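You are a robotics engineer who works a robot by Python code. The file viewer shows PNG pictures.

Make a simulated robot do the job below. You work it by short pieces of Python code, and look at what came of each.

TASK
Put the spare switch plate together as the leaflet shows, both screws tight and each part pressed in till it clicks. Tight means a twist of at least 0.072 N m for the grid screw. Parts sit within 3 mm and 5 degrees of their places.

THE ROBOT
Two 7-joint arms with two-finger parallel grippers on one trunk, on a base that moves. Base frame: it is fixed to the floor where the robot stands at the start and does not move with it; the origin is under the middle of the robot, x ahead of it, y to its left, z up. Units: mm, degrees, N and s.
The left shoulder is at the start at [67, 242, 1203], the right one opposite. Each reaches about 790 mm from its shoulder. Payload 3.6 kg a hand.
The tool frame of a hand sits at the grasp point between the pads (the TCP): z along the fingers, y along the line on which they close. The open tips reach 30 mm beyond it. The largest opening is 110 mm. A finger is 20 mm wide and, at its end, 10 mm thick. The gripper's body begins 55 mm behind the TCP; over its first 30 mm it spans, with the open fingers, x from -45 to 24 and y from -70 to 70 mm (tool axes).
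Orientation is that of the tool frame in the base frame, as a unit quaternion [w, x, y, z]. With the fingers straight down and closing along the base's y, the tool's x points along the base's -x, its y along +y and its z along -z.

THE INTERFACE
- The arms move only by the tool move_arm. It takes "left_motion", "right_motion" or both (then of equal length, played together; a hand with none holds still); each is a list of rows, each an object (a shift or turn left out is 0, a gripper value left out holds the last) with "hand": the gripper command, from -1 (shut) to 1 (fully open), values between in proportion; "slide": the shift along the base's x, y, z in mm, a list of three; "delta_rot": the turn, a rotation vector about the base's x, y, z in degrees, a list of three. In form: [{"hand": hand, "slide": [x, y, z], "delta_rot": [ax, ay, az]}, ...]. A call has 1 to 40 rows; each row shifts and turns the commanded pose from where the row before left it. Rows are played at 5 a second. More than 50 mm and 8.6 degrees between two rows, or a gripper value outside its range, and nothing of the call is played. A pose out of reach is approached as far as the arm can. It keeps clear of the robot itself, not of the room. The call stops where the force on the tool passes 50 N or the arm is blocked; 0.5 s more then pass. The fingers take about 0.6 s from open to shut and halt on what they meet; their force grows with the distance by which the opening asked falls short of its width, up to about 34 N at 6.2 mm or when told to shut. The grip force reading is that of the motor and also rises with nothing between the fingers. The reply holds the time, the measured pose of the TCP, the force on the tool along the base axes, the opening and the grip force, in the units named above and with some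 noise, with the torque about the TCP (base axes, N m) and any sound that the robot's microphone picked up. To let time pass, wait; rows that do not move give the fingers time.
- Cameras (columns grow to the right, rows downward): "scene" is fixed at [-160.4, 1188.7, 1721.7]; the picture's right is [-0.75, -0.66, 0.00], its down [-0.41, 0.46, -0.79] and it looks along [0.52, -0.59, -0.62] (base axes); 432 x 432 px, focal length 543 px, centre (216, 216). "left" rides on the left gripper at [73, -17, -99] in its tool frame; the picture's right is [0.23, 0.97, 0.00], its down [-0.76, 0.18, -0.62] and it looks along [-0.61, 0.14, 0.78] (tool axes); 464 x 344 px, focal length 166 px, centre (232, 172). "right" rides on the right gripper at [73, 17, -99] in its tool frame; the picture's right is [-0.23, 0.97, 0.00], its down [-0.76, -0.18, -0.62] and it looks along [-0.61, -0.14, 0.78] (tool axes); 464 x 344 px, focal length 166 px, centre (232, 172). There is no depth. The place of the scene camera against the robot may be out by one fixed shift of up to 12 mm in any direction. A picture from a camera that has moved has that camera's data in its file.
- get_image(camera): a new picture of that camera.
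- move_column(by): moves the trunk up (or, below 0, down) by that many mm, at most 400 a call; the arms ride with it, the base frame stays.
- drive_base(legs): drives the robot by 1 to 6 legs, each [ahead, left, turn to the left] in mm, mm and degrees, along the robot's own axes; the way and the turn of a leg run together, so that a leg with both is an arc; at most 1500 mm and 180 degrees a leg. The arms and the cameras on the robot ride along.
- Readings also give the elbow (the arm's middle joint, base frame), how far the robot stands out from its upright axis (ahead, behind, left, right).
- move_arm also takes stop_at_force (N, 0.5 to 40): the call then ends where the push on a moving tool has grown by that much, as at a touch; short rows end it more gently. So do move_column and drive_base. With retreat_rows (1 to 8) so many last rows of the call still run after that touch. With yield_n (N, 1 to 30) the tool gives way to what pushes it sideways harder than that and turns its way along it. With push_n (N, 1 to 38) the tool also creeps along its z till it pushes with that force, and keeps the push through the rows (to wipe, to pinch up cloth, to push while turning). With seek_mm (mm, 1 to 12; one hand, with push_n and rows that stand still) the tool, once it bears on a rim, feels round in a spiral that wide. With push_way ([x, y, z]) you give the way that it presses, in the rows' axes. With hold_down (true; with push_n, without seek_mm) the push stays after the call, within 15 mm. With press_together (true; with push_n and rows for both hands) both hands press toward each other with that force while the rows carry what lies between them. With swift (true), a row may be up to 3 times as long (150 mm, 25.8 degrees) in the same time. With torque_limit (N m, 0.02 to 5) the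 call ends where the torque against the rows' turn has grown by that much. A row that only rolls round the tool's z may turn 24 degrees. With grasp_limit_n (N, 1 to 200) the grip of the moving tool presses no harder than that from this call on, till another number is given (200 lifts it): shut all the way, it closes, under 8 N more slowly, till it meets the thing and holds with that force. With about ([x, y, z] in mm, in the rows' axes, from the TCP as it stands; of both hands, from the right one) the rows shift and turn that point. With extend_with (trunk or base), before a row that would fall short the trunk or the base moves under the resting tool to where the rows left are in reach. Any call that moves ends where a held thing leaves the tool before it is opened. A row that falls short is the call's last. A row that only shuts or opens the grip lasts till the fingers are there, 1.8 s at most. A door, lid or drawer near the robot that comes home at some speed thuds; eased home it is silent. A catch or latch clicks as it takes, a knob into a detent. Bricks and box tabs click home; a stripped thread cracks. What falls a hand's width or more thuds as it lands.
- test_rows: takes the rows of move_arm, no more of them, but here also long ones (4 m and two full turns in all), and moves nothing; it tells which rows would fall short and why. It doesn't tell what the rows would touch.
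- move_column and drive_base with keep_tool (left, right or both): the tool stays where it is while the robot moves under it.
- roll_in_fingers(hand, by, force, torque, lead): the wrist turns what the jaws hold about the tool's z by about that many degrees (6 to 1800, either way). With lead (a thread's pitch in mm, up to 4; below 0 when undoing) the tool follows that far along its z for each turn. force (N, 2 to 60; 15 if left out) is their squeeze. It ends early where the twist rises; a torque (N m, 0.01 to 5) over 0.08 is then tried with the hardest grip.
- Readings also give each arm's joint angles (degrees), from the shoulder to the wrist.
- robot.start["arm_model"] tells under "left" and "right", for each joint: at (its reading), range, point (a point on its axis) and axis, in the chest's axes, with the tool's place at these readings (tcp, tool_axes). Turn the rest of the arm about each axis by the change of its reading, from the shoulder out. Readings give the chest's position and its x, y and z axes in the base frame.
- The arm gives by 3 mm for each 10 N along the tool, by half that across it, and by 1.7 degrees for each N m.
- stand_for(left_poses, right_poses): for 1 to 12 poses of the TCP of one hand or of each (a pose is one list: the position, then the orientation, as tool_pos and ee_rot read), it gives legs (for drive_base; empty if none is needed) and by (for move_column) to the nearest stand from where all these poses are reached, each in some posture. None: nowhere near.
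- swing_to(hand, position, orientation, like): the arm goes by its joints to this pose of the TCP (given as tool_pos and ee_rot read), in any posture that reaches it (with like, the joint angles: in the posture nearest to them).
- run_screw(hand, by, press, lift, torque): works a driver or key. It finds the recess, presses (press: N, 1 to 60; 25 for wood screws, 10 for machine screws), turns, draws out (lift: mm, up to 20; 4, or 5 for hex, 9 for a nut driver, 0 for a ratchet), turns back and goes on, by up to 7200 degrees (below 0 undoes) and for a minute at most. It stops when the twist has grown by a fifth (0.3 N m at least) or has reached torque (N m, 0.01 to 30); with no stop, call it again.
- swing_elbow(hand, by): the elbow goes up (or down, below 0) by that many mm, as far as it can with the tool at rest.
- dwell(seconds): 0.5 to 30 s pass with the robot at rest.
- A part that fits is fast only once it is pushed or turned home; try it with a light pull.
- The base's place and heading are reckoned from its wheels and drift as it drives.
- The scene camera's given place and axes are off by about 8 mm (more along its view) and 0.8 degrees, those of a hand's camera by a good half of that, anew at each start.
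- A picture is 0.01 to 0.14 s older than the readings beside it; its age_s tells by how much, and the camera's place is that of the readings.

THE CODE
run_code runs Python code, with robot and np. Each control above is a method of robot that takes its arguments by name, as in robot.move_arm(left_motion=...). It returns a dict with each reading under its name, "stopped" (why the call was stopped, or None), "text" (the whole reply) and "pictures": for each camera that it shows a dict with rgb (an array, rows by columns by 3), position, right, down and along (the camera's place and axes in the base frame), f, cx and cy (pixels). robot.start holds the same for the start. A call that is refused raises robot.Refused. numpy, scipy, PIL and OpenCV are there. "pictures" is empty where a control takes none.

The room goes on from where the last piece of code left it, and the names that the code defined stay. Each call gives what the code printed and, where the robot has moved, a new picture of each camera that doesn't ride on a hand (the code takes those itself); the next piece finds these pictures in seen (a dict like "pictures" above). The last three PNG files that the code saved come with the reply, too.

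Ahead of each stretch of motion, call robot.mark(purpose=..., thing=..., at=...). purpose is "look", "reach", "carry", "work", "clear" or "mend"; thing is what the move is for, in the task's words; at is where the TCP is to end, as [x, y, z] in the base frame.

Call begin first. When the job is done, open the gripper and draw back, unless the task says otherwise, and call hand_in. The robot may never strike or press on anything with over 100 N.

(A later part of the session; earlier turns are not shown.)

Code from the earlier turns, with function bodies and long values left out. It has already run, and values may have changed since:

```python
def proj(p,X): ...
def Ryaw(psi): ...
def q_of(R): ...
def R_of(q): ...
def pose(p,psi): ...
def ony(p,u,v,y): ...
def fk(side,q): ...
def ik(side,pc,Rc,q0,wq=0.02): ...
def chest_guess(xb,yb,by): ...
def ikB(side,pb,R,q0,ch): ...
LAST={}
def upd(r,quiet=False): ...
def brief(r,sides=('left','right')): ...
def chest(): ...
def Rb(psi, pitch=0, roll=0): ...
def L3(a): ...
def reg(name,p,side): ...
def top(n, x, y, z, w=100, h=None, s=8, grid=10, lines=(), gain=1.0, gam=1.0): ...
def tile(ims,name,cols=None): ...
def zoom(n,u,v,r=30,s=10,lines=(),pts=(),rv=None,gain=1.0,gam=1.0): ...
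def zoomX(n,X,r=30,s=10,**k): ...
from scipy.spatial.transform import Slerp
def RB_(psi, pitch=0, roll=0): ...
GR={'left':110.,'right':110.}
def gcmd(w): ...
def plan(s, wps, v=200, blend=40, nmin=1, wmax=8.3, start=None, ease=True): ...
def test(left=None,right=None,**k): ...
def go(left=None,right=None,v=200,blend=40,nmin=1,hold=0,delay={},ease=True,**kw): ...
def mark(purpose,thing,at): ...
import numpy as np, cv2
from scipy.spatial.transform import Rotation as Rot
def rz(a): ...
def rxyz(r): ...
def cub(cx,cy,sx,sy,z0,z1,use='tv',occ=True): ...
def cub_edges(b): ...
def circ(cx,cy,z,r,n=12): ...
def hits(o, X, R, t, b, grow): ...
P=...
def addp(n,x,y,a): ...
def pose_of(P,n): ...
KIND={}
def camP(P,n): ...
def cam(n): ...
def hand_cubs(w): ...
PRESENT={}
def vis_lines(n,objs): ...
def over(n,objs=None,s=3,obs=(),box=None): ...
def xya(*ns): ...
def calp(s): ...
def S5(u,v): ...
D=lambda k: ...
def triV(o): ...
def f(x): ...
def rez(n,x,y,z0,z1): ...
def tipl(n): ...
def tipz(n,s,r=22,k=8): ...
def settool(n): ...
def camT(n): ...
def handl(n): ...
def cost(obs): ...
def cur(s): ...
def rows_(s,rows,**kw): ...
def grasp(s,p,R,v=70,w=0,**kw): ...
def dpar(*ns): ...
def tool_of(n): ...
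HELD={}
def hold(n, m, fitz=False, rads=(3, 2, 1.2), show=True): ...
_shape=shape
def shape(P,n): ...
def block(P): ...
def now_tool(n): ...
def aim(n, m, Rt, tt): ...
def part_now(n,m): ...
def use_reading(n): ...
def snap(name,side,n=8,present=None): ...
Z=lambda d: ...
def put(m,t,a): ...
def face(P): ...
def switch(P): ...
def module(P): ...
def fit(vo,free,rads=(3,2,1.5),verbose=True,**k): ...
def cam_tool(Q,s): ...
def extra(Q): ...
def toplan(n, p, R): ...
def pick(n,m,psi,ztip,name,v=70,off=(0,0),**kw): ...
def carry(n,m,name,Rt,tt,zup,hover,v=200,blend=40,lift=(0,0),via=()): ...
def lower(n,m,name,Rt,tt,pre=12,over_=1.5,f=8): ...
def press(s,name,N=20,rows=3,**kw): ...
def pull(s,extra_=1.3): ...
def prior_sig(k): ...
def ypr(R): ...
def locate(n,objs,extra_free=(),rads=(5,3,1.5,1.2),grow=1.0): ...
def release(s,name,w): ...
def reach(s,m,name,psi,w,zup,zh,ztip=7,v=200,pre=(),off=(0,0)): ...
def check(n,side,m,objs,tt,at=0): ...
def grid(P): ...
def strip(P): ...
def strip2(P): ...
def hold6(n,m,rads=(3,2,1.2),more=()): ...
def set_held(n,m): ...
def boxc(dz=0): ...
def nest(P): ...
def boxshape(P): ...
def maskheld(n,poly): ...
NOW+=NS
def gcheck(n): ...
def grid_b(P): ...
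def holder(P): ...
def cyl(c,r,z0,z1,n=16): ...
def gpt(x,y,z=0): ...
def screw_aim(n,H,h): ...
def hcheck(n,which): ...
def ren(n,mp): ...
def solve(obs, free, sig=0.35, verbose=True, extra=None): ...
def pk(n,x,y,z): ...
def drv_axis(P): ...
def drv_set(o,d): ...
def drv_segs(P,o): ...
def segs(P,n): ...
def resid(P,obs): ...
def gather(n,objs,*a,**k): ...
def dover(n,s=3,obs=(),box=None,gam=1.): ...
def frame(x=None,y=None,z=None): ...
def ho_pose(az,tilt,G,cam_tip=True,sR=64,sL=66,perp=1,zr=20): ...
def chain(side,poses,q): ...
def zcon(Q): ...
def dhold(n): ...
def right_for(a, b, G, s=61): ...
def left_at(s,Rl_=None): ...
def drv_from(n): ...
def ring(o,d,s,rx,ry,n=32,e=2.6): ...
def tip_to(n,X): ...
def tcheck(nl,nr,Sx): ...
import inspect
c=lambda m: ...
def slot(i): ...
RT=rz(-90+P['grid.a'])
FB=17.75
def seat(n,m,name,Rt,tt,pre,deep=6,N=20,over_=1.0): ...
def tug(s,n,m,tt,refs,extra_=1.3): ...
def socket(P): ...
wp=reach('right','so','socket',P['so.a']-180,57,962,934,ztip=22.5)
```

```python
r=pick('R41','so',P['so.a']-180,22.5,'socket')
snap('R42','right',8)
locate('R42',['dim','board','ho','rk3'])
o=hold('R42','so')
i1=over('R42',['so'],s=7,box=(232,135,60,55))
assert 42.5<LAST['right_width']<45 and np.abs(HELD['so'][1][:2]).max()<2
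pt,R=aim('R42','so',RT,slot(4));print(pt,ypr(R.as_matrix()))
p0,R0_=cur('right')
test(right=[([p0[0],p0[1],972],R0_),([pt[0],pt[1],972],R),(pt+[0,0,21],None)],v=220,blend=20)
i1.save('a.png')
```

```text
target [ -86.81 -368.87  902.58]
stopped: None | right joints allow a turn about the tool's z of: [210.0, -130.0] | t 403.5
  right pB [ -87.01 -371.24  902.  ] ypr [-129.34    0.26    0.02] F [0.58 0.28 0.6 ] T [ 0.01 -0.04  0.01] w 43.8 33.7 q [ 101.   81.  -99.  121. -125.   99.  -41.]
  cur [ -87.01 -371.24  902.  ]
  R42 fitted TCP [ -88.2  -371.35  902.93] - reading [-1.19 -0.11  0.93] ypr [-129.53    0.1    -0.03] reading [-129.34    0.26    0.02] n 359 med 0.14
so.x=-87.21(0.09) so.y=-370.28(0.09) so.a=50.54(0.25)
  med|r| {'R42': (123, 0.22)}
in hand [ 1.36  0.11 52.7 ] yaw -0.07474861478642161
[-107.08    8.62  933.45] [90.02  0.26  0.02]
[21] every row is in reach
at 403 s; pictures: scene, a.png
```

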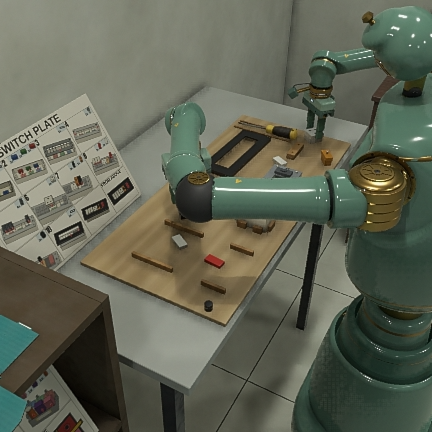

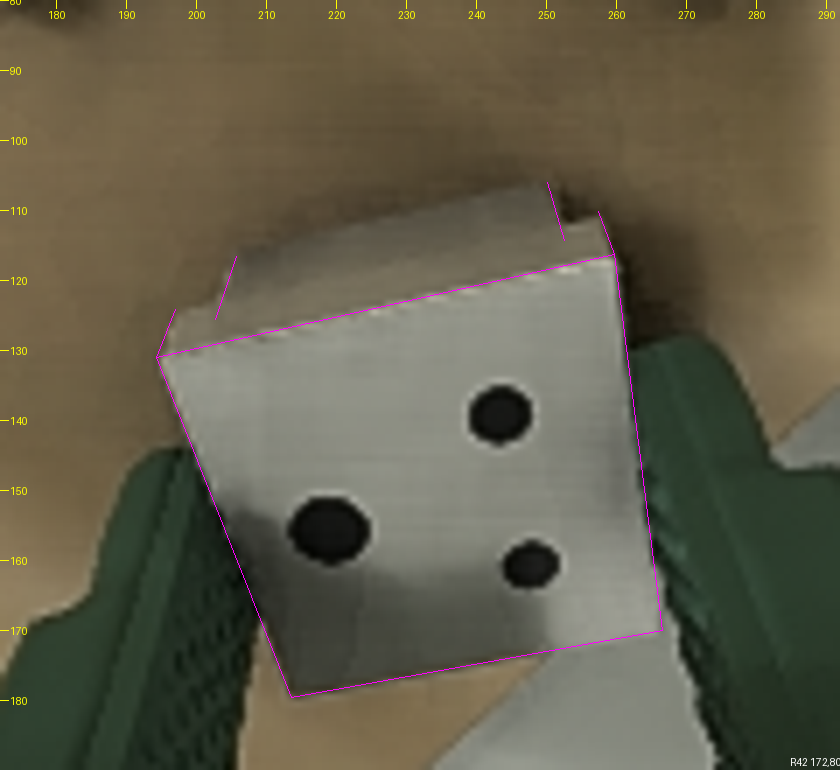

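```python
r=carry('R42','so','socket',RT,slot(4)+[0,-1.2,0],974,FB+3,v=220,blend=16)
o=check('R43','right','so',['grid','swA','swB','swC','swD'],slot(4),at=-90+P['grid.a'])
print(P['so.a'])
over('R43',['grid','swA','swB','swC','swD','so'],s=6,box=(232,110,120,110)).save('a.png')
```

```text
stopped: None | right joints allow a turn about the tool's z of: [40.0, -330.0] | t 408.1
  right pB [-109.09    9.47  955.2 ] ypr [90.14  0.07  0.09] F [-0.15 -2.43 -0.9 ] T [-0.1  -0.01  0.02] w 43.8 34.2 q [  90.   13.  -78.  113. -143.  129.  142.]
  R43 fitted TCP [-109.21   10.13  954.51] - reading [-0.12  0.65 -0.69] ypr [90.17 -0.13  0.13] reading [90.14  0.07  0.09] n 539 med 0.2
  part - place [-1.08  1.82 20.14] yaw 0.33
-89.75490401096275
at 408 s; pictures: scene, a.png
```

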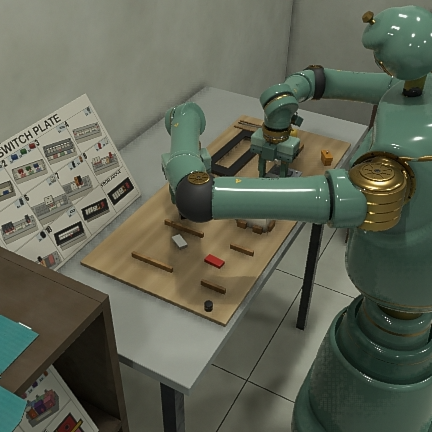

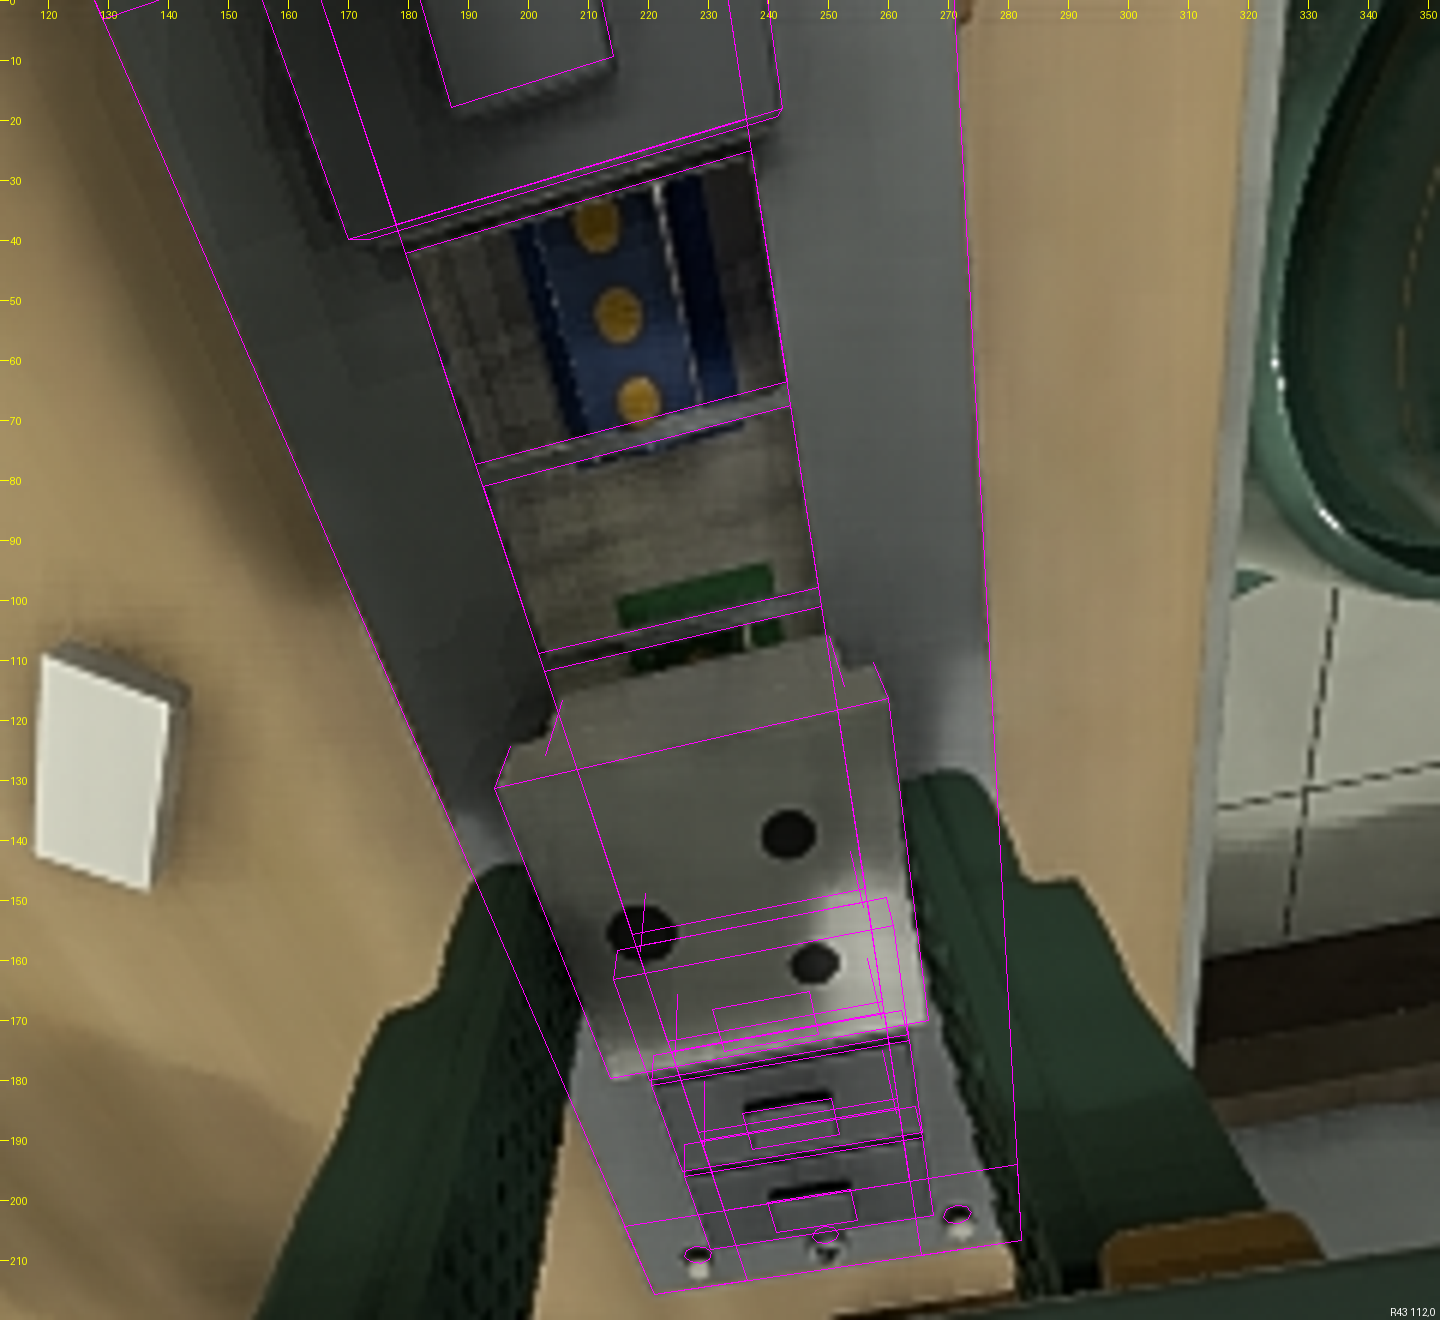

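```python
ok=seat('R43','so','socket',RT,slot(4)+[0,-0.4,0],FB+1.5);print(ok)
if ok: F,e=tug('right','R44','so',slot(4),['grid','swA','swB','swD'],extra_=1.6)
else: check('R44','right','so',['grid','swA','swB','swD'],slot(4),at=-90+P['grid.a'])
over('R44',['grid','so','swA','swB','swC','swD'],s=7,box=(232,140,80,80)).save('a.png')
```

```text
stopped: None | right joints allow a turn about the tool's z of: [40.0, -330.0] | t 409.8
  right pB [-107.21    6.98  935.7 ] ypr [89.81  0.16  0.02] F [-1.95  1.79  2.7 ] T [0.05 0.09 0.04] w 43.8 33.8 q [  88.   14.  -80.  113. -145.  127.  142.]
  part - place [ 0.86 -0.35  0.64]
stopped: None | right joints allow a turn about the tool's z of: [40.0, -330.0] / heard: snap | t 410.5
  right pB [-107.78    7.63  934.7 ] ypr [89.72  0.16  0.02] F [-2.93  1.09 18.2 ] T [-0.    0.16  0.06] w 43.8 33.5 q [  87.   14.  -80.  113. -145.  127.  142.]
  cur [-107.78    7.63  934.7 ]
  part - place [ 0.29  0.29 -0.36]
True
stopped: None | right joints allow a turn about the tool's z of: [40.0, -330.0] | t 411.6
  right pB [-107.7     7.51  934.7 ] ypr [89.72  0.23  0.11] F [-2.17  2.15 -0.7 ] T [0.1  0.02 0.07] w 43.8 34.5 q [  87.   14.  -80.  113. -145.  127.  142.]
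  cur [-107.7     7.51  934.7 ]
  pull: rose 0.0 mean force [-2.75, 0.8, -0.98]
  R44 fitted TCP [-108.19    8.59  933.9 ] - reading [-0.49  1.09 -0.8 ] ypr [89.71  0.06  0.01] reading [89.72  0.23  0.11] n 437 med 0.17
  part - place [ 0.04  0.11 -0.48]
at 412 s; pictures: scene, a.png
```

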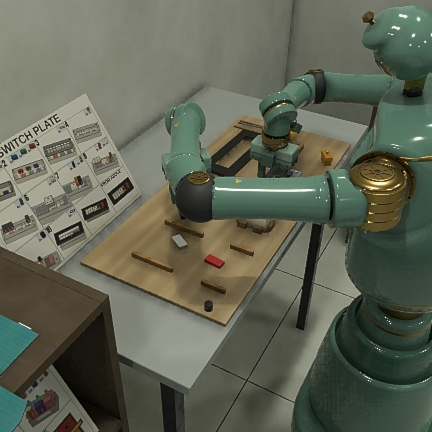

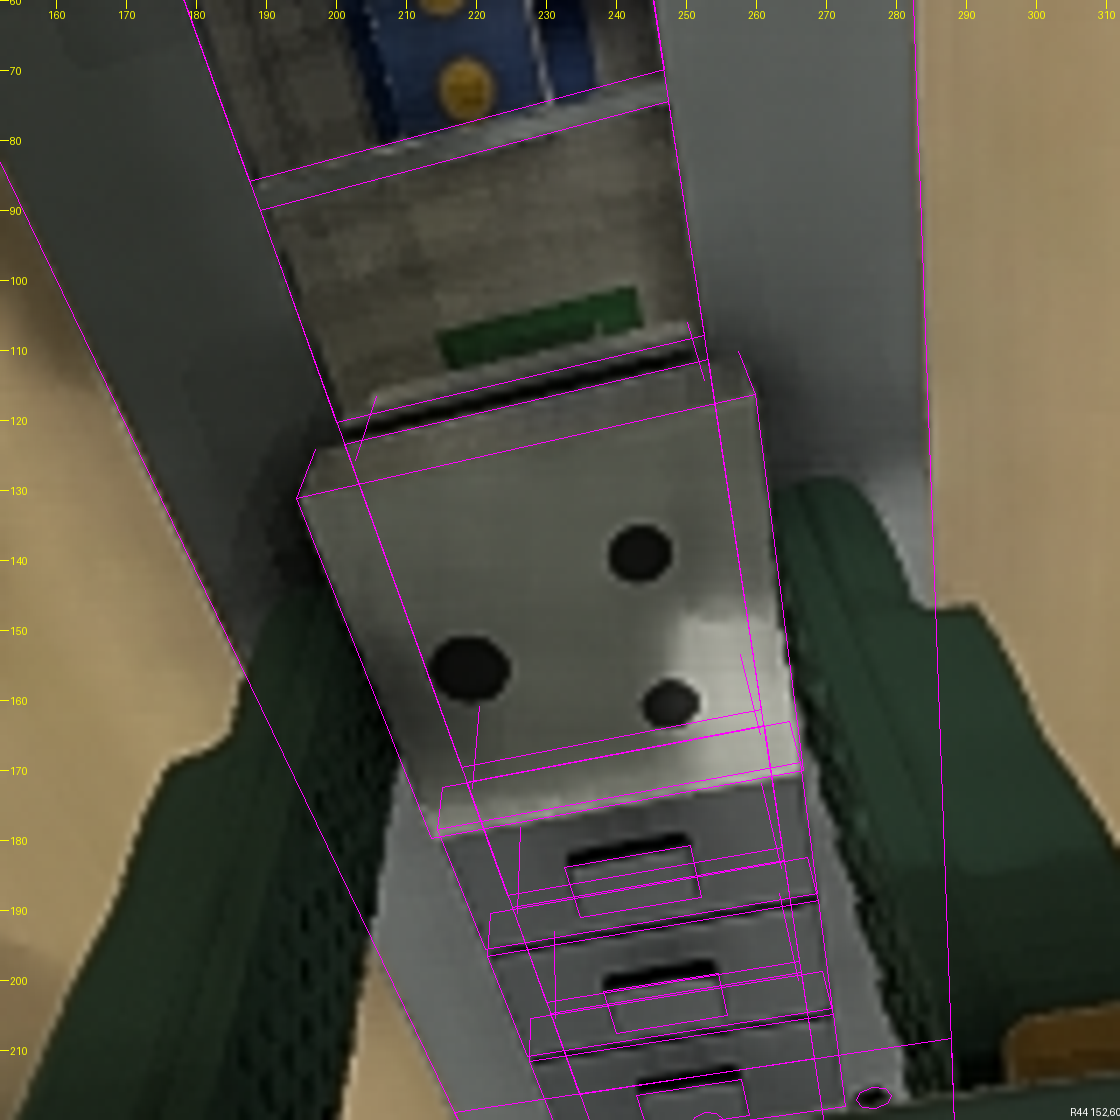

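```python
put('so',slot(4),-90+P['grid.a'])
def pull(s,extra_=1.3):
    F=LAST[s+'_wrist_force'][2];d=max(F,0)/2.7+extra_;z0=LAST[s+'_tool_pos'][2]
    r=rows_(s,[Z(d*.6),Z(d*.4),{},{},{}]);print('  pull: rose',round(r[s+'_tool_pos'][2]-z0,2),'mean force',r[s+'_mean force']);return r
release('right','socket',54)
wp=reach('right','dim','dimmer module',P['dim.a'],56,966,936,ztip=22.5)
tile([top(n,-167.4,-264.6,880.7,70,70,s=8) for n in ('R36','R41')],'a.png',2)
```

```text
stopped: None | right joints allow a turn about the tool's z of: [40.0, -330.0] | t 412.2
  right pB [-105.01    5.85  935.3 ] ypr [89.72  0.16  0.02] F [ 0.26  0.25 -0.2 ] T [ 0.01 -0.03  0.02] w 54.0 0.0 q [  87.   14.  -80.  113. -145.  127.  142.]
  cur [-105.01    5.85  935.3 ]
[11] right hand would fall short: row 9 (row 9: joint 4 at its end (1 is at the shoulder); short by 10.0 mm and 2.0 degrees; the last pose is in reach with the trunk moved by 50.0 mm; with extend_with the robot looks for a place from which the rows are in reach)
at 412 s; pictures: scene, a.png
```

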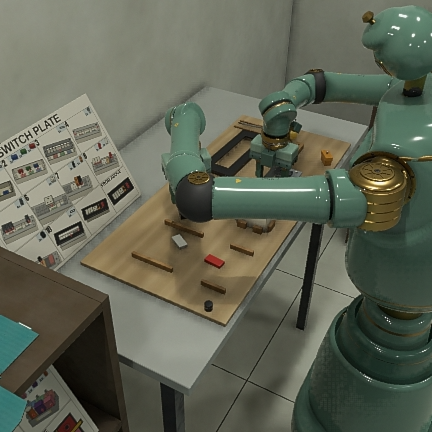

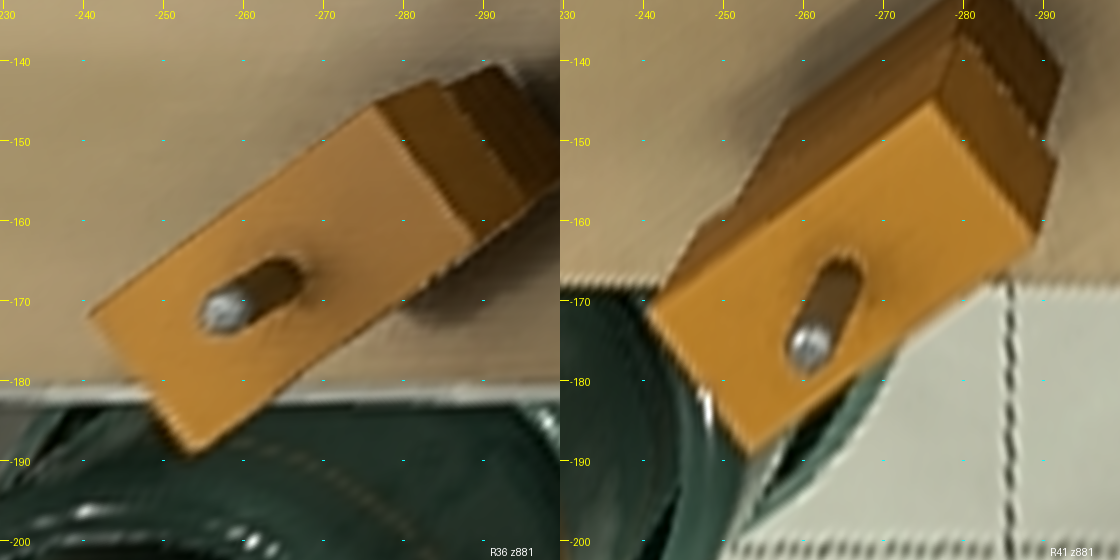

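```python
t=pose_of(P,'dim')[1];p0,R0_=cur('right')
for psi in (P['dim.a'],P['dim.a']-180):
    for zz in (940,930):
        wp=[([p0[0],p0[1],962],None,None),([-128,-130,962],Slerp([0,1],Rot.concatenate([R0_,RB_(psi)]))(0.55),None),([t[0],t[1],zz],RB_(psi),56),([t[0],t[1],903],None,None)]
        print(psi,zz,end=' ');test(right=wp)
print(triV({'R36':tuple(proj(cam('R36'),np.array([-171.5,-257.3,880.7]))),'R41':tuple(proj(cam('R41'),np.array([-175.6,-260.6,880.7])))}))
```

```text
36.864713501565745 940 [11] right hand would fall short: row 9 (row 9: joint 4 at its end (1 is at the shoulder); short by 22.0 mm and 4.0 degrees; another posture of the arm reaches the last pose; with extend_with the robot looks for a place from which the rows are in reach)
36.864713501565745 930 [11] right hand would fall short: row 9 (row 9: joint 4 at its end (1 is at the shoulder); short by 12.0 mm and 2.0 degrees; another posture of the arm reaches the last pose; with extend_with the robot looks for a place from which the rows are in reach)
-143.13528649843425 940 [19] right hand would fall short: row 17 (row 17: joint 4 at its end (1 is at the shoulder); short by 8.0 mm and 4.0 degrees; another posture of the arm reaches the last pose; with extend_with the robot looks for a place from which the rows are in reach)
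-143.13528649843425 930 [19] every row is in reach
(array([-167.46, -264.36,  888.7 ]), [array([ 0.04, -0.04]), array([-0.06,  0.02])])
at 412 s; pictures: scene
```

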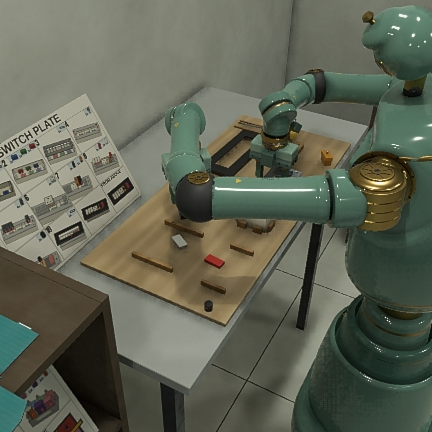

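```python
psi=P['dim.a']-180
wp=[([p0[0],p0[1],962],None,None),([-124,-135,962],Slerp([0,1],Rot.concatenate([R0_,RB_(psi)]))(0.55),None),([t[0]+1,t[1]+2,927],RB_(psi),56)]
test(right=wp,v=200,blend=16)
mark('reach','dimmer module',[t[0],t[1],903])
r=go(right=wp,v=200,blend=16,hold=1)
snap('R45','right',8)
o=locate('R45',['dim','board','ho','rk3','face'])
o=fit({'R45':['dim']},xya('dim'),rads=(3,2,1.2))
over('R45',['dim','board','ho','rk3','face','grid'],s=4,box=(232,120,200,120)).save('a.png')
```

```text
[18] right hand would fall short: row 18 (row 18: joint 4 at its end (1 is at the shoulder); short by 6.0 mm and 2.0 degrees; the last pose is in reach with the trunk moved by 50.0 mm; with extend_with the robot looks for a place from which the rows are in reach)
stopped: None | right hand out of reach, approached as far as the arm can: row 18 (row 18: joint 4 at its end (1 is at the shoulder); short by 5.0 mm and 2.0 degrees) / right joints allow a turn about the tool's z of: [170.0, -180.0] | t 416.5
  right pB [-163.8  -258.71  927.8 ] ypr [-145.45   -0.13   -0.56] F [-0.15  0.24  0.7 ] T [ 0.02 -0.06  0.  ] w 55.8 0.0 q [ 102.   74.  -97.  144. -127.  104.    3.]
  R45 fitted TCP [-164.73 -259.09  927.87] - reading [-0.93 -0.38  0.07] ypr [-145.51   -0.15   -0.32] reading [-145.45   -0.13   -0.56] n 227 med 0.16
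dim.x=-167.39(0.10) dim.y=-264.65(0.10) dim.a=36.88(0.38)
  med|r| {'R45': (141, 0.16)}
at 417 s; pictures: scene, a.png
```

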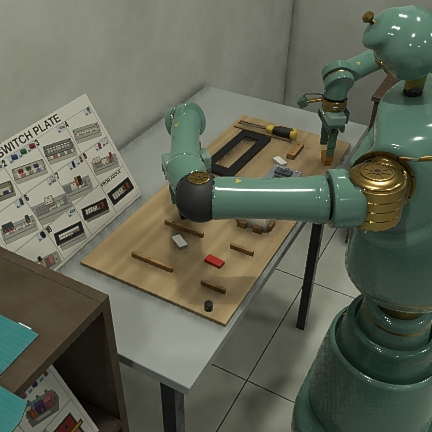

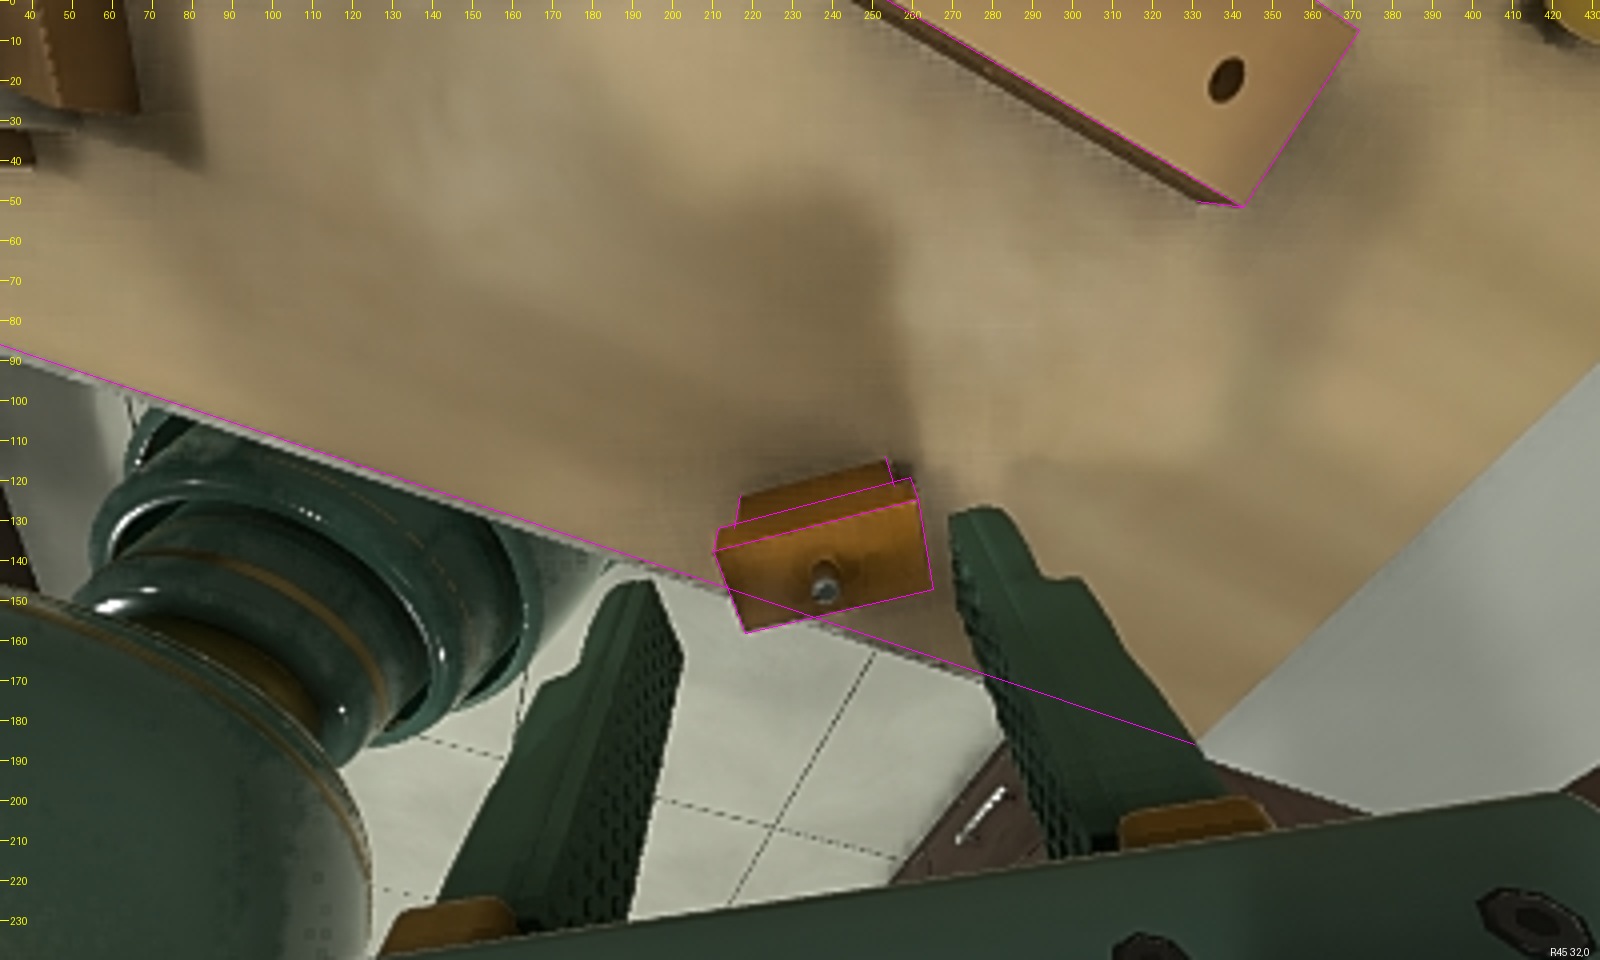

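```python
t=pose_of(P,'dim')[1]
p,R=toplan('R45',[t[0],t[1],t[2]+22.5+30],RB_(P['dim.a']-180));print(p)
test(right=[(p,R,None)],v=70)
for dx in (0,4,8,12):
    test(right=[(p+[-0.8*dx,-0.6*dx,0],R,None)],v=70)
print(robot.test_rows(right_motion=[{'slide':[0,0,0]}])['text'])
print(LAST['chest position'])
```

```text
[-166.46 -264.27  902.66]
[4] every row is in reach
[4] every row is in reach
[4] every row is in reach
[4] right hand would fall short: row 2 (row 2: joint 4 at its end (1 is at the shoulder); short by 9.0 mm and 1.0 degrees; the last pose is in reach with the trunk moved by 50.0 mm; with extend_with the robot looks for a place from which the rows are in reach)
[4] right hand would fall short: row 2 (row 2: joint 4 at its end (1 is at the shoulder); short by 13.0 mm and 1.0 degrees; the last pose is in reach with the trunk moved by 50.0 mm; with extend_with the robot looks for a place from which the rows are in reach)
every row is in reach
[181.9, 168.0, 1142.0]
at 417 s; pictures: scene
```

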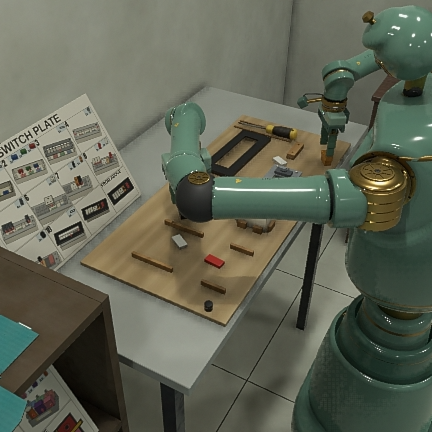

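```python
mark('reach','dimmer module',p)
r=go(right=[(p,R,None)],v=60,stop_at_force=None) if False else go(right=[(p,R,None)],v=60)
snap('R46','right',8)
o=locate('R46',['dim','board','ho'])
tp,tR=tool_of('R46');print('dimmer in tool',tR.T@(pose_of(P,'dim')[1]-tp))
over('R46',['dim','board','ho'],s=7,box=(232,135,70,55)).save('a.png')
```

```text
stopped: None | right joints allow a turn about the tool's z of: [180.0, -180.0] | t 417.6
  right pB [-166.32 -264.69  901.4 ] ypr [-143.05   -0.26    0.01] F [ 0.1  -0.43  0.6 ] T [0.01 0.01 0.02] w 55.8 0.1 q [  99.   74.  -99.  144. -131.  101.    2.]
  R46 fitted TCP [-167.68 -263.06  902.38] - reading [-1.36  1.64  0.98] ypr [-143.14   -0.19   -0.12] reading [-143.05   -0.26    0.01] n 248 med 0.15
dimmer in tool [-0.55  1.56 52.15]
at 418 s; pictures: scene, a.png
```

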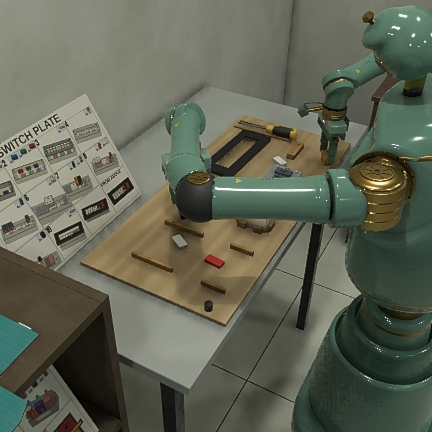

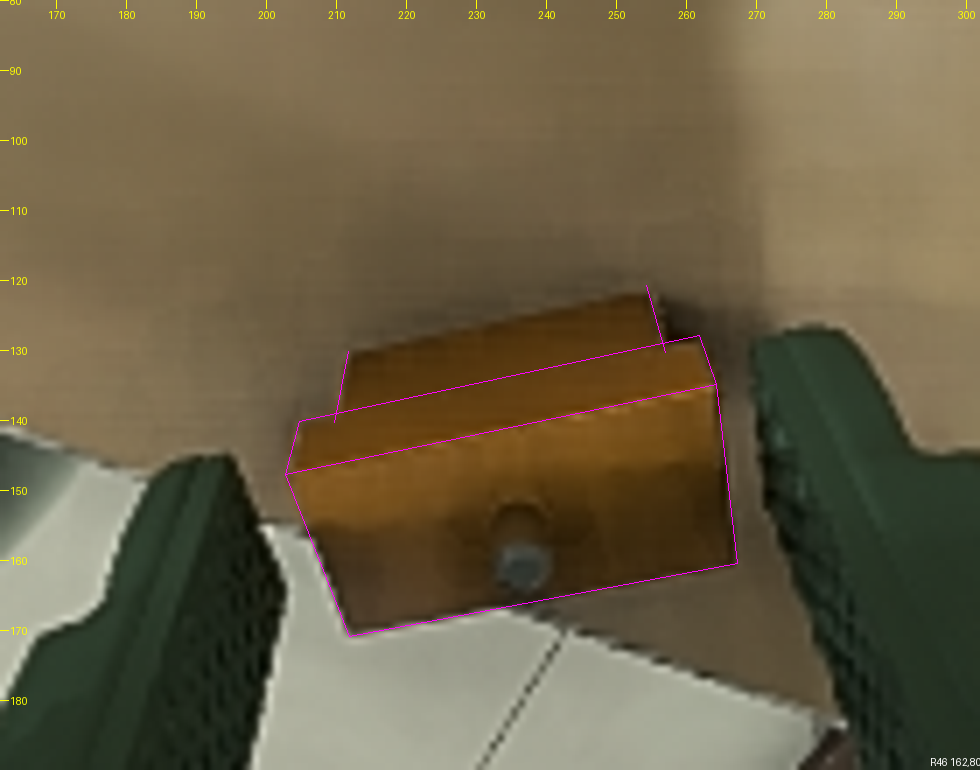

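```python
r=rows_('right',[{'hand':-1}]);GR['right']=0.
snap('R47','right',8);locate('R47',['board','ho'])
P['dim.a']-=180
o=hold('R47','dim')
pt,R=aim('R47','dim',RT,slot(5)+[0,-2,0]);print(pt,ypr(R.as_matrix()))
p0,R0_=cur('right')
wp=[(p0+[8,10,20],R0_),([-122,-150,972],Slerp([0,1],Rot.concatenate([R0_,R]))(0.55)),([pt[0],pt[1],974],R),(pt+[0,0,FB+3],None)]
test(right=wp,v=200,blend=14)
```

```text
stopped: None | right joints allow a turn about the tool's z of: [180.0, -180.0] | t 418.7
  right pB [-166.2  -264.62  901.9 ] ypr [-143.05   -0.06   -0.15] F [0.68 1.18 1.1 ] T [ 0.05 -0.   -0.04] w 44.1 33.3 q [  98.   74.  -99.  144. -131.  101.    2.]
  cur [-166.2  -264.62  901.9 ]
  R47 fitted TCP [-167.16 -264.25  901.59] - reading [-0.96  0.36 -0.31] ypr [-142.94   -0.15   -0.25] reading [-143.05   -0.06   -0.15] n 87 med 0.12
dim.x=-167.07(0.15) dim.y=-265.04(0.17) dim.a=-142.66(0.33)
  med|r| {'R47': (123, 0.16)}
in hand [-0.27  0.9  51.36] yaw 179.7182351248966
[-108.13  -29.98  933.35] [-90.48  -0.06  -0.15]
[10] every row is in reach
at 419 s; pictures: scene
```

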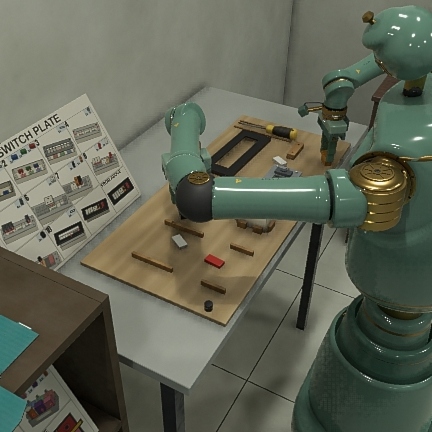

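```python
def go2(s,wp,last,v=200,blend=16,v2=45,**kw):
    r1,g=plan(s,wp,v=v,blend=blend);R=[w[1] for w in wp if len(w)>1 and w[1] is not None][-1]
    r2,_=plan(s,[(last,None,None)],v=v2,start=(np.array(wp[-1][0],float),R),ease=False)
    r=rows_(s,r1+r2+[{'slide':[0,0,0]}],**kw);GR[s]=g;return r
pt,R=aim('R47','dim',RT,slot(5)+[0,-0.7,0])
wp=[(p0+[8,10,20],R0_),([-122,-150,974],Slerp([0,1],Rot.concatenate([R0_,R]))(0.55)),([pt[0],pt[1],978],R),(pt+[0,0,FB+17],None)]
mark('carry','dimmer module',pt)
r=go2('right',wp,pt+[0,0,FB+3],blend=12)
o=check('R48','right','dim',['grid','so','swC','swD'],slot(5),at=-90+P['grid.a'])
over('R48',['grid','so','swC','swD','dim'],s=6,box=(232,110,120,110)).save('a.png')
```

```text
stopped: None | right joints allow a turn about the tool's z of: [230.0, -150.0] | t 421.5
  right pB [-109.33  -27.74  953.3 ] ypr [-90.28  -0.05  -0.25] F [ 0.68 -0.16  0.3 ] T [-0.01  0.02 -0.01] w 44.1 33.8 q [ 106.   21.  -95.  118. -119.  103.  -25.]
  cur [-109.33  -27.74  953.3 ]
  R48 fitted TCP [-110.06  -26.69  953.92] - reading [-0.72  1.05  0.62] ypr [-90.25   0.13  -0.22] reading [-90.28  -0.05  -0.25] n 574 med 0.19
  part - place [-0.93  1.17 20.88] yaw 0.12
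at 421 s; pictures: scene, a.png
```

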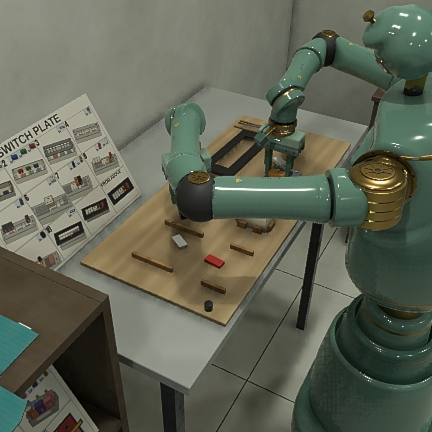

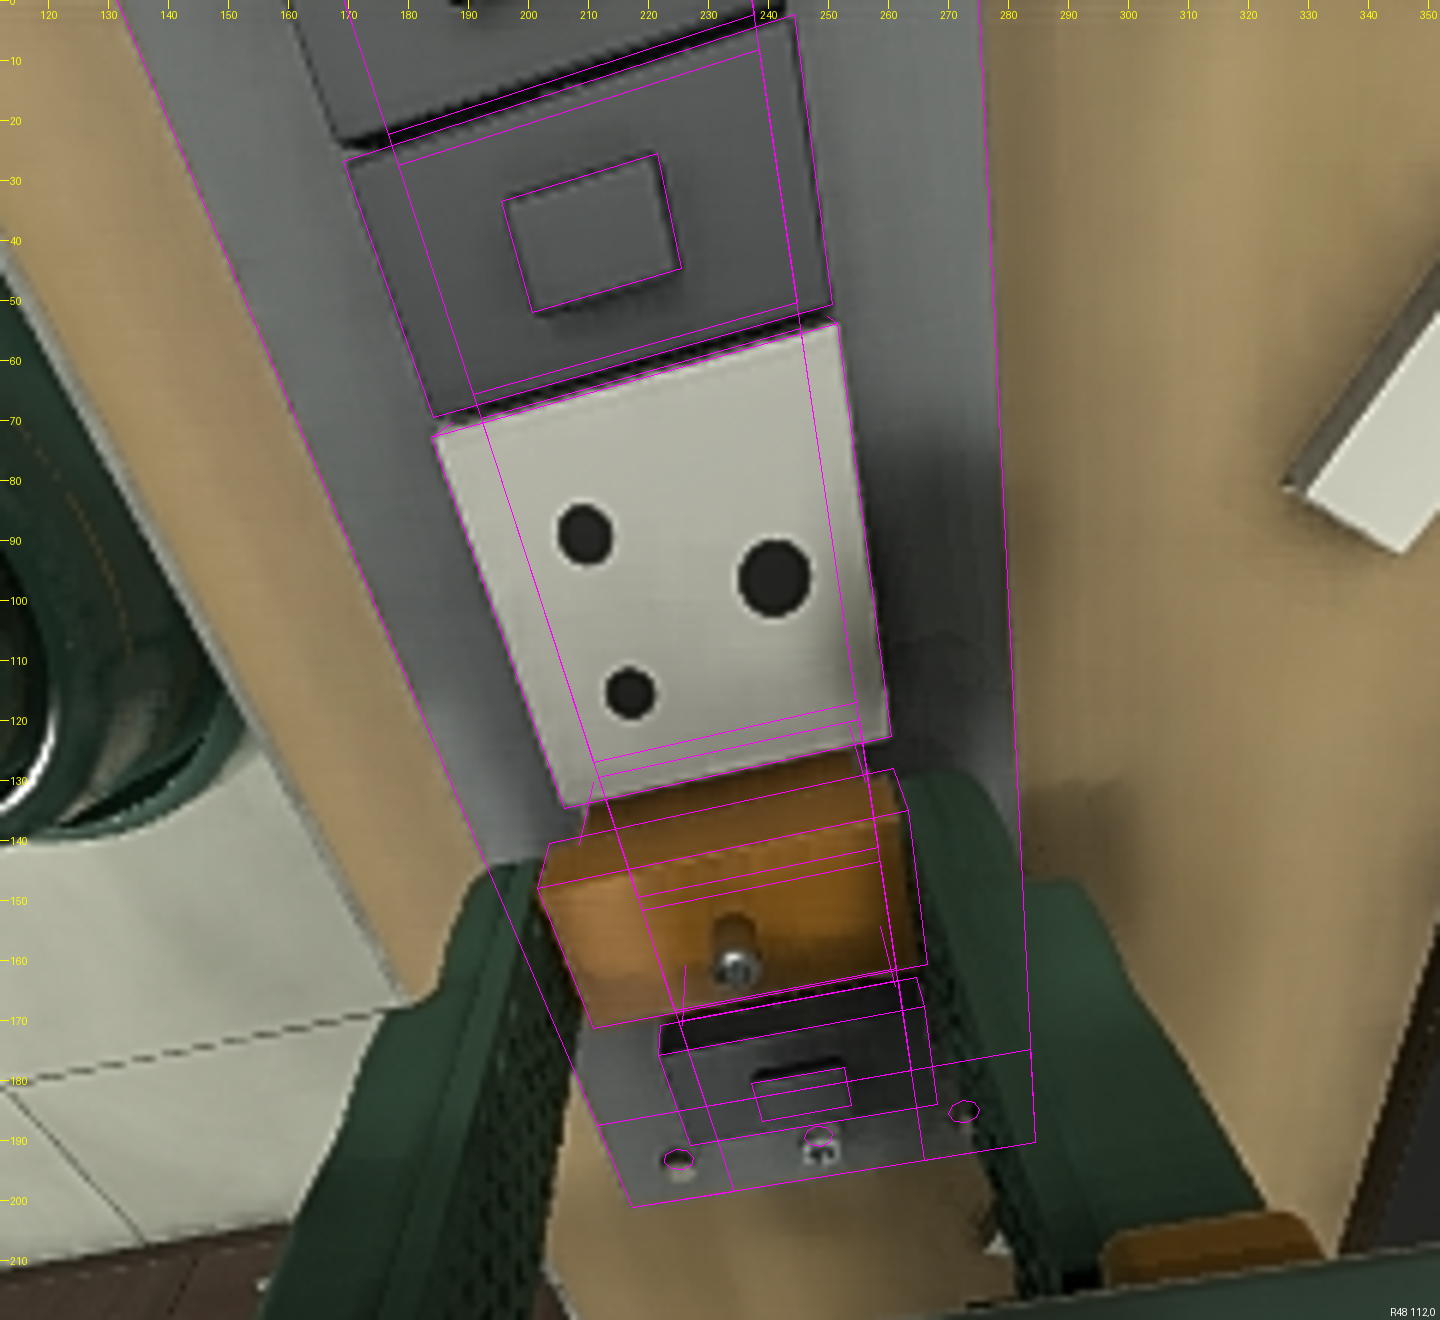

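```python
ok=seat('R48','dim','dimmer module',RT,slot(5)+[0,0,0],FB+1.5);print(ok)
if ok: F,e=tug('right','R49','dim',slot(5),['grid','so','swC','swD'],extra_=1.3)
else: check('R49','right','dim',['grid','so','swC','swD'],slot(5),at=-90+P['grid.a'])
over('R49',['grid','so','swC','swD','dim'],s=7,box=(232,140,80,80)).save('a.png')
```

```text
stopped: None | right joints allow a turn about the tool's z of: [220.0, -150.0] | t 423.2
  right pB [-107.25  -27.61  935.  ] ypr [-90.28  -0.25   0.05] F [-0.22  3.03  7.8 ] T [0.11 0.04 0.05] w 44.1 34.2 q [ 104.   21.  -97.  118. -121.  101.  -24.]
  part - place [1.42 1.12 2.59]
stopped: None | right joints allow a turn about the tool's z of: [220.0, -150.0] / heard: snap | t 424.1
  right pB [-107.46  -28.07  933.4 ] ypr [-90.19   0.     0.  ] F [ 2.2   3.29 19.3 ] T [0.1  0.2  0.04] w 44.1 34.0 q [ 104.   21.  -97.  118. -121.  101.  -24.]
  cur [-107.46  -28.07  933.4 ]
  part - place [1.16 0.88 0.99]
True
stopped: None | right joints allow a turn about the tool's z of: [220.0, -150.0] | t 425.2
  right pB [-107.77  -28.1   933.6 ] ypr [-90.19   0.     0.  ] F [ 1.38  6.35 -4.9 ] T [ 0.2  -0.02  0.  ] w 44.1 33.6 q [ 104.   21.  -97.  118. -121.  101.  -24.]
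  cur [-107.77  -28.1   933.6 ]
  pull: rose 0.2 mean force [-0.27, 4.99, -3.67]
  R49 fitted TCP [-108.49  -26.67  934.23] - reading [-0.72  1.44  0.63] ypr [-90.08   0.08   0.14] reading [-90.19   0.     0.  ] n 614 med 0.17
  part - place [0.95 1.15 1.2 ]
at 425 s; pictures: scene, a.png
```

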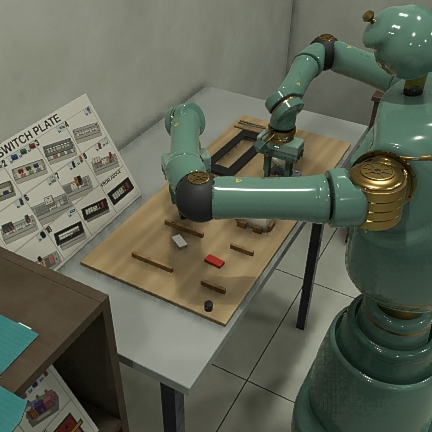

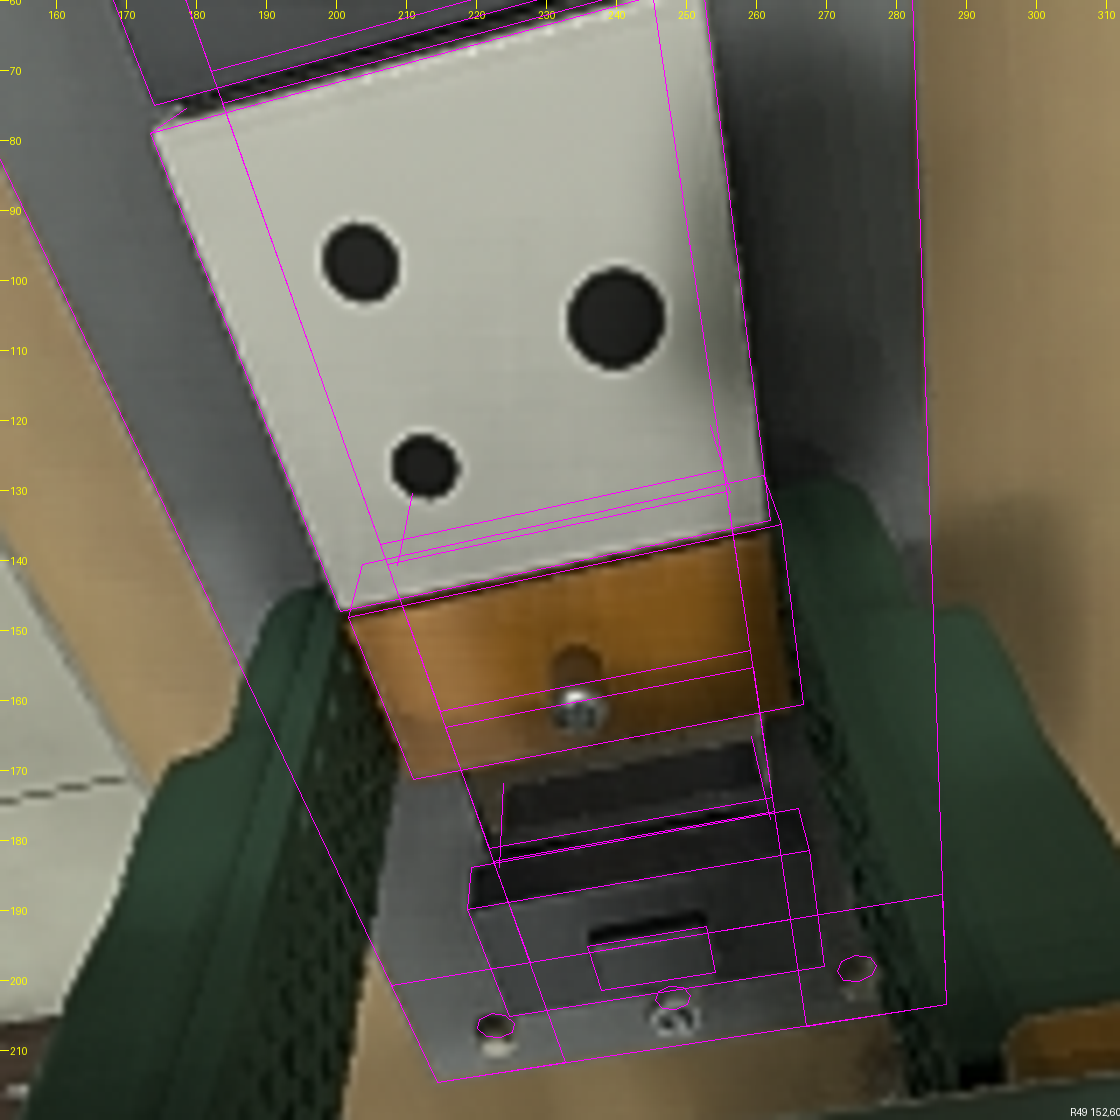

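```python
put('dim',slot(5),-90+P['grid.a'])
release('right','dimmer module',54)
t=pose_of(P,'rk3')[1];p0,R0_=cur('right')
wr=[([p0[0],p0[1],966],None,None),([t[0],t[1],962],RB_(P['rk3.a']-180),54),([t[0],t[1],912],None,None)]
pl=cur('left')[0];s6=slot(6)
wl=[([pl[0],pl[1],903],None,None),([pl[0],pl[1],978],None,None),([s6[0],s6[1],978],RB_(-90),None),([s6[0],s6[1],933],None,None)]
rr=plan('right',wr)[0];rl=plan('left',wl)[0];Zr={'slide':[0,0,0]}
print(robot.test_rows(right_motion=rr+[Zr]*len(rl),left_motion=[Zr]*len(rr)+rl)['text'],len(rr),len(rl))
# with some margin: right hand 15 mm nearer
wr2=[(w[0]+np.array([-6,14,0])*(i>0),w[1],w[2]) for i,w in enumerate(wr)];rr2=plan('right',wr2)[0]
print(robot.test_rows(right_motion=rr2+[Zr]*len(rl),left_motion=[Zr]*len(rr2)+rl)['text'])
```

```text
stopped: None | right joints allow a turn about the tool's z of: [220.0, -150.0] | t 426.7
  right pB [-106.82  -27.09  934.5 ] ypr [-90.19   0.     0.  ] F [0.04 0.61 0.5 ] T [ 0.   -0.03  0.  ] w 53.6 0.1 q [ 104.   21.  -97.  118. -121.  101.  -24.]
  cur [-106.82  -27.09  934.5 ]
every row is in reach 8 12
every row is in reach
at 427 s; pictures: scene
```

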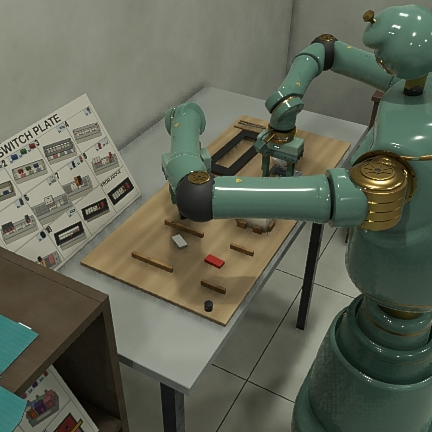

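```python
print(robot.test_rows(left_motion=rl)['text'])
for k in (30,45,60,80):
    wr2=[(w[0]+np.array([-0.38*k,0.92*k,0])*(i>0)+[0,0,30*(i==2)],w[1],w[2]) for i,w in enumerate(wr)];rr2=plan('right',wr2)[0]
    print(k,robot.test_rows(right_motion=rr2+[Zr]*len(rl),left_motion=[Zr]*len(rr2)+rl)['text'][:260])
```

```text
left hand would fall short: row 7, 8, 9, 10 (row 7: the arm would meet the other arm; short by 10.0 mm and 2.0 degrees; the last pose is in reach with the trunk moved by -200.0 mm; with extend_with the robot looks for a place from which the rows are in reach)
30 every row is in reach
45 every row is in reach
60 every row is in reach
80 left hand would fall short: row 17, 19 (row 17: the arm would meet the other arm; short by 20.0 mm and 3.0 degrees; the last pose is in reach with the trunk moved by -200.0 mm; with extend_with the robot looks for a place from which the rows are in reach)
at 427 s; pictures: scene
```

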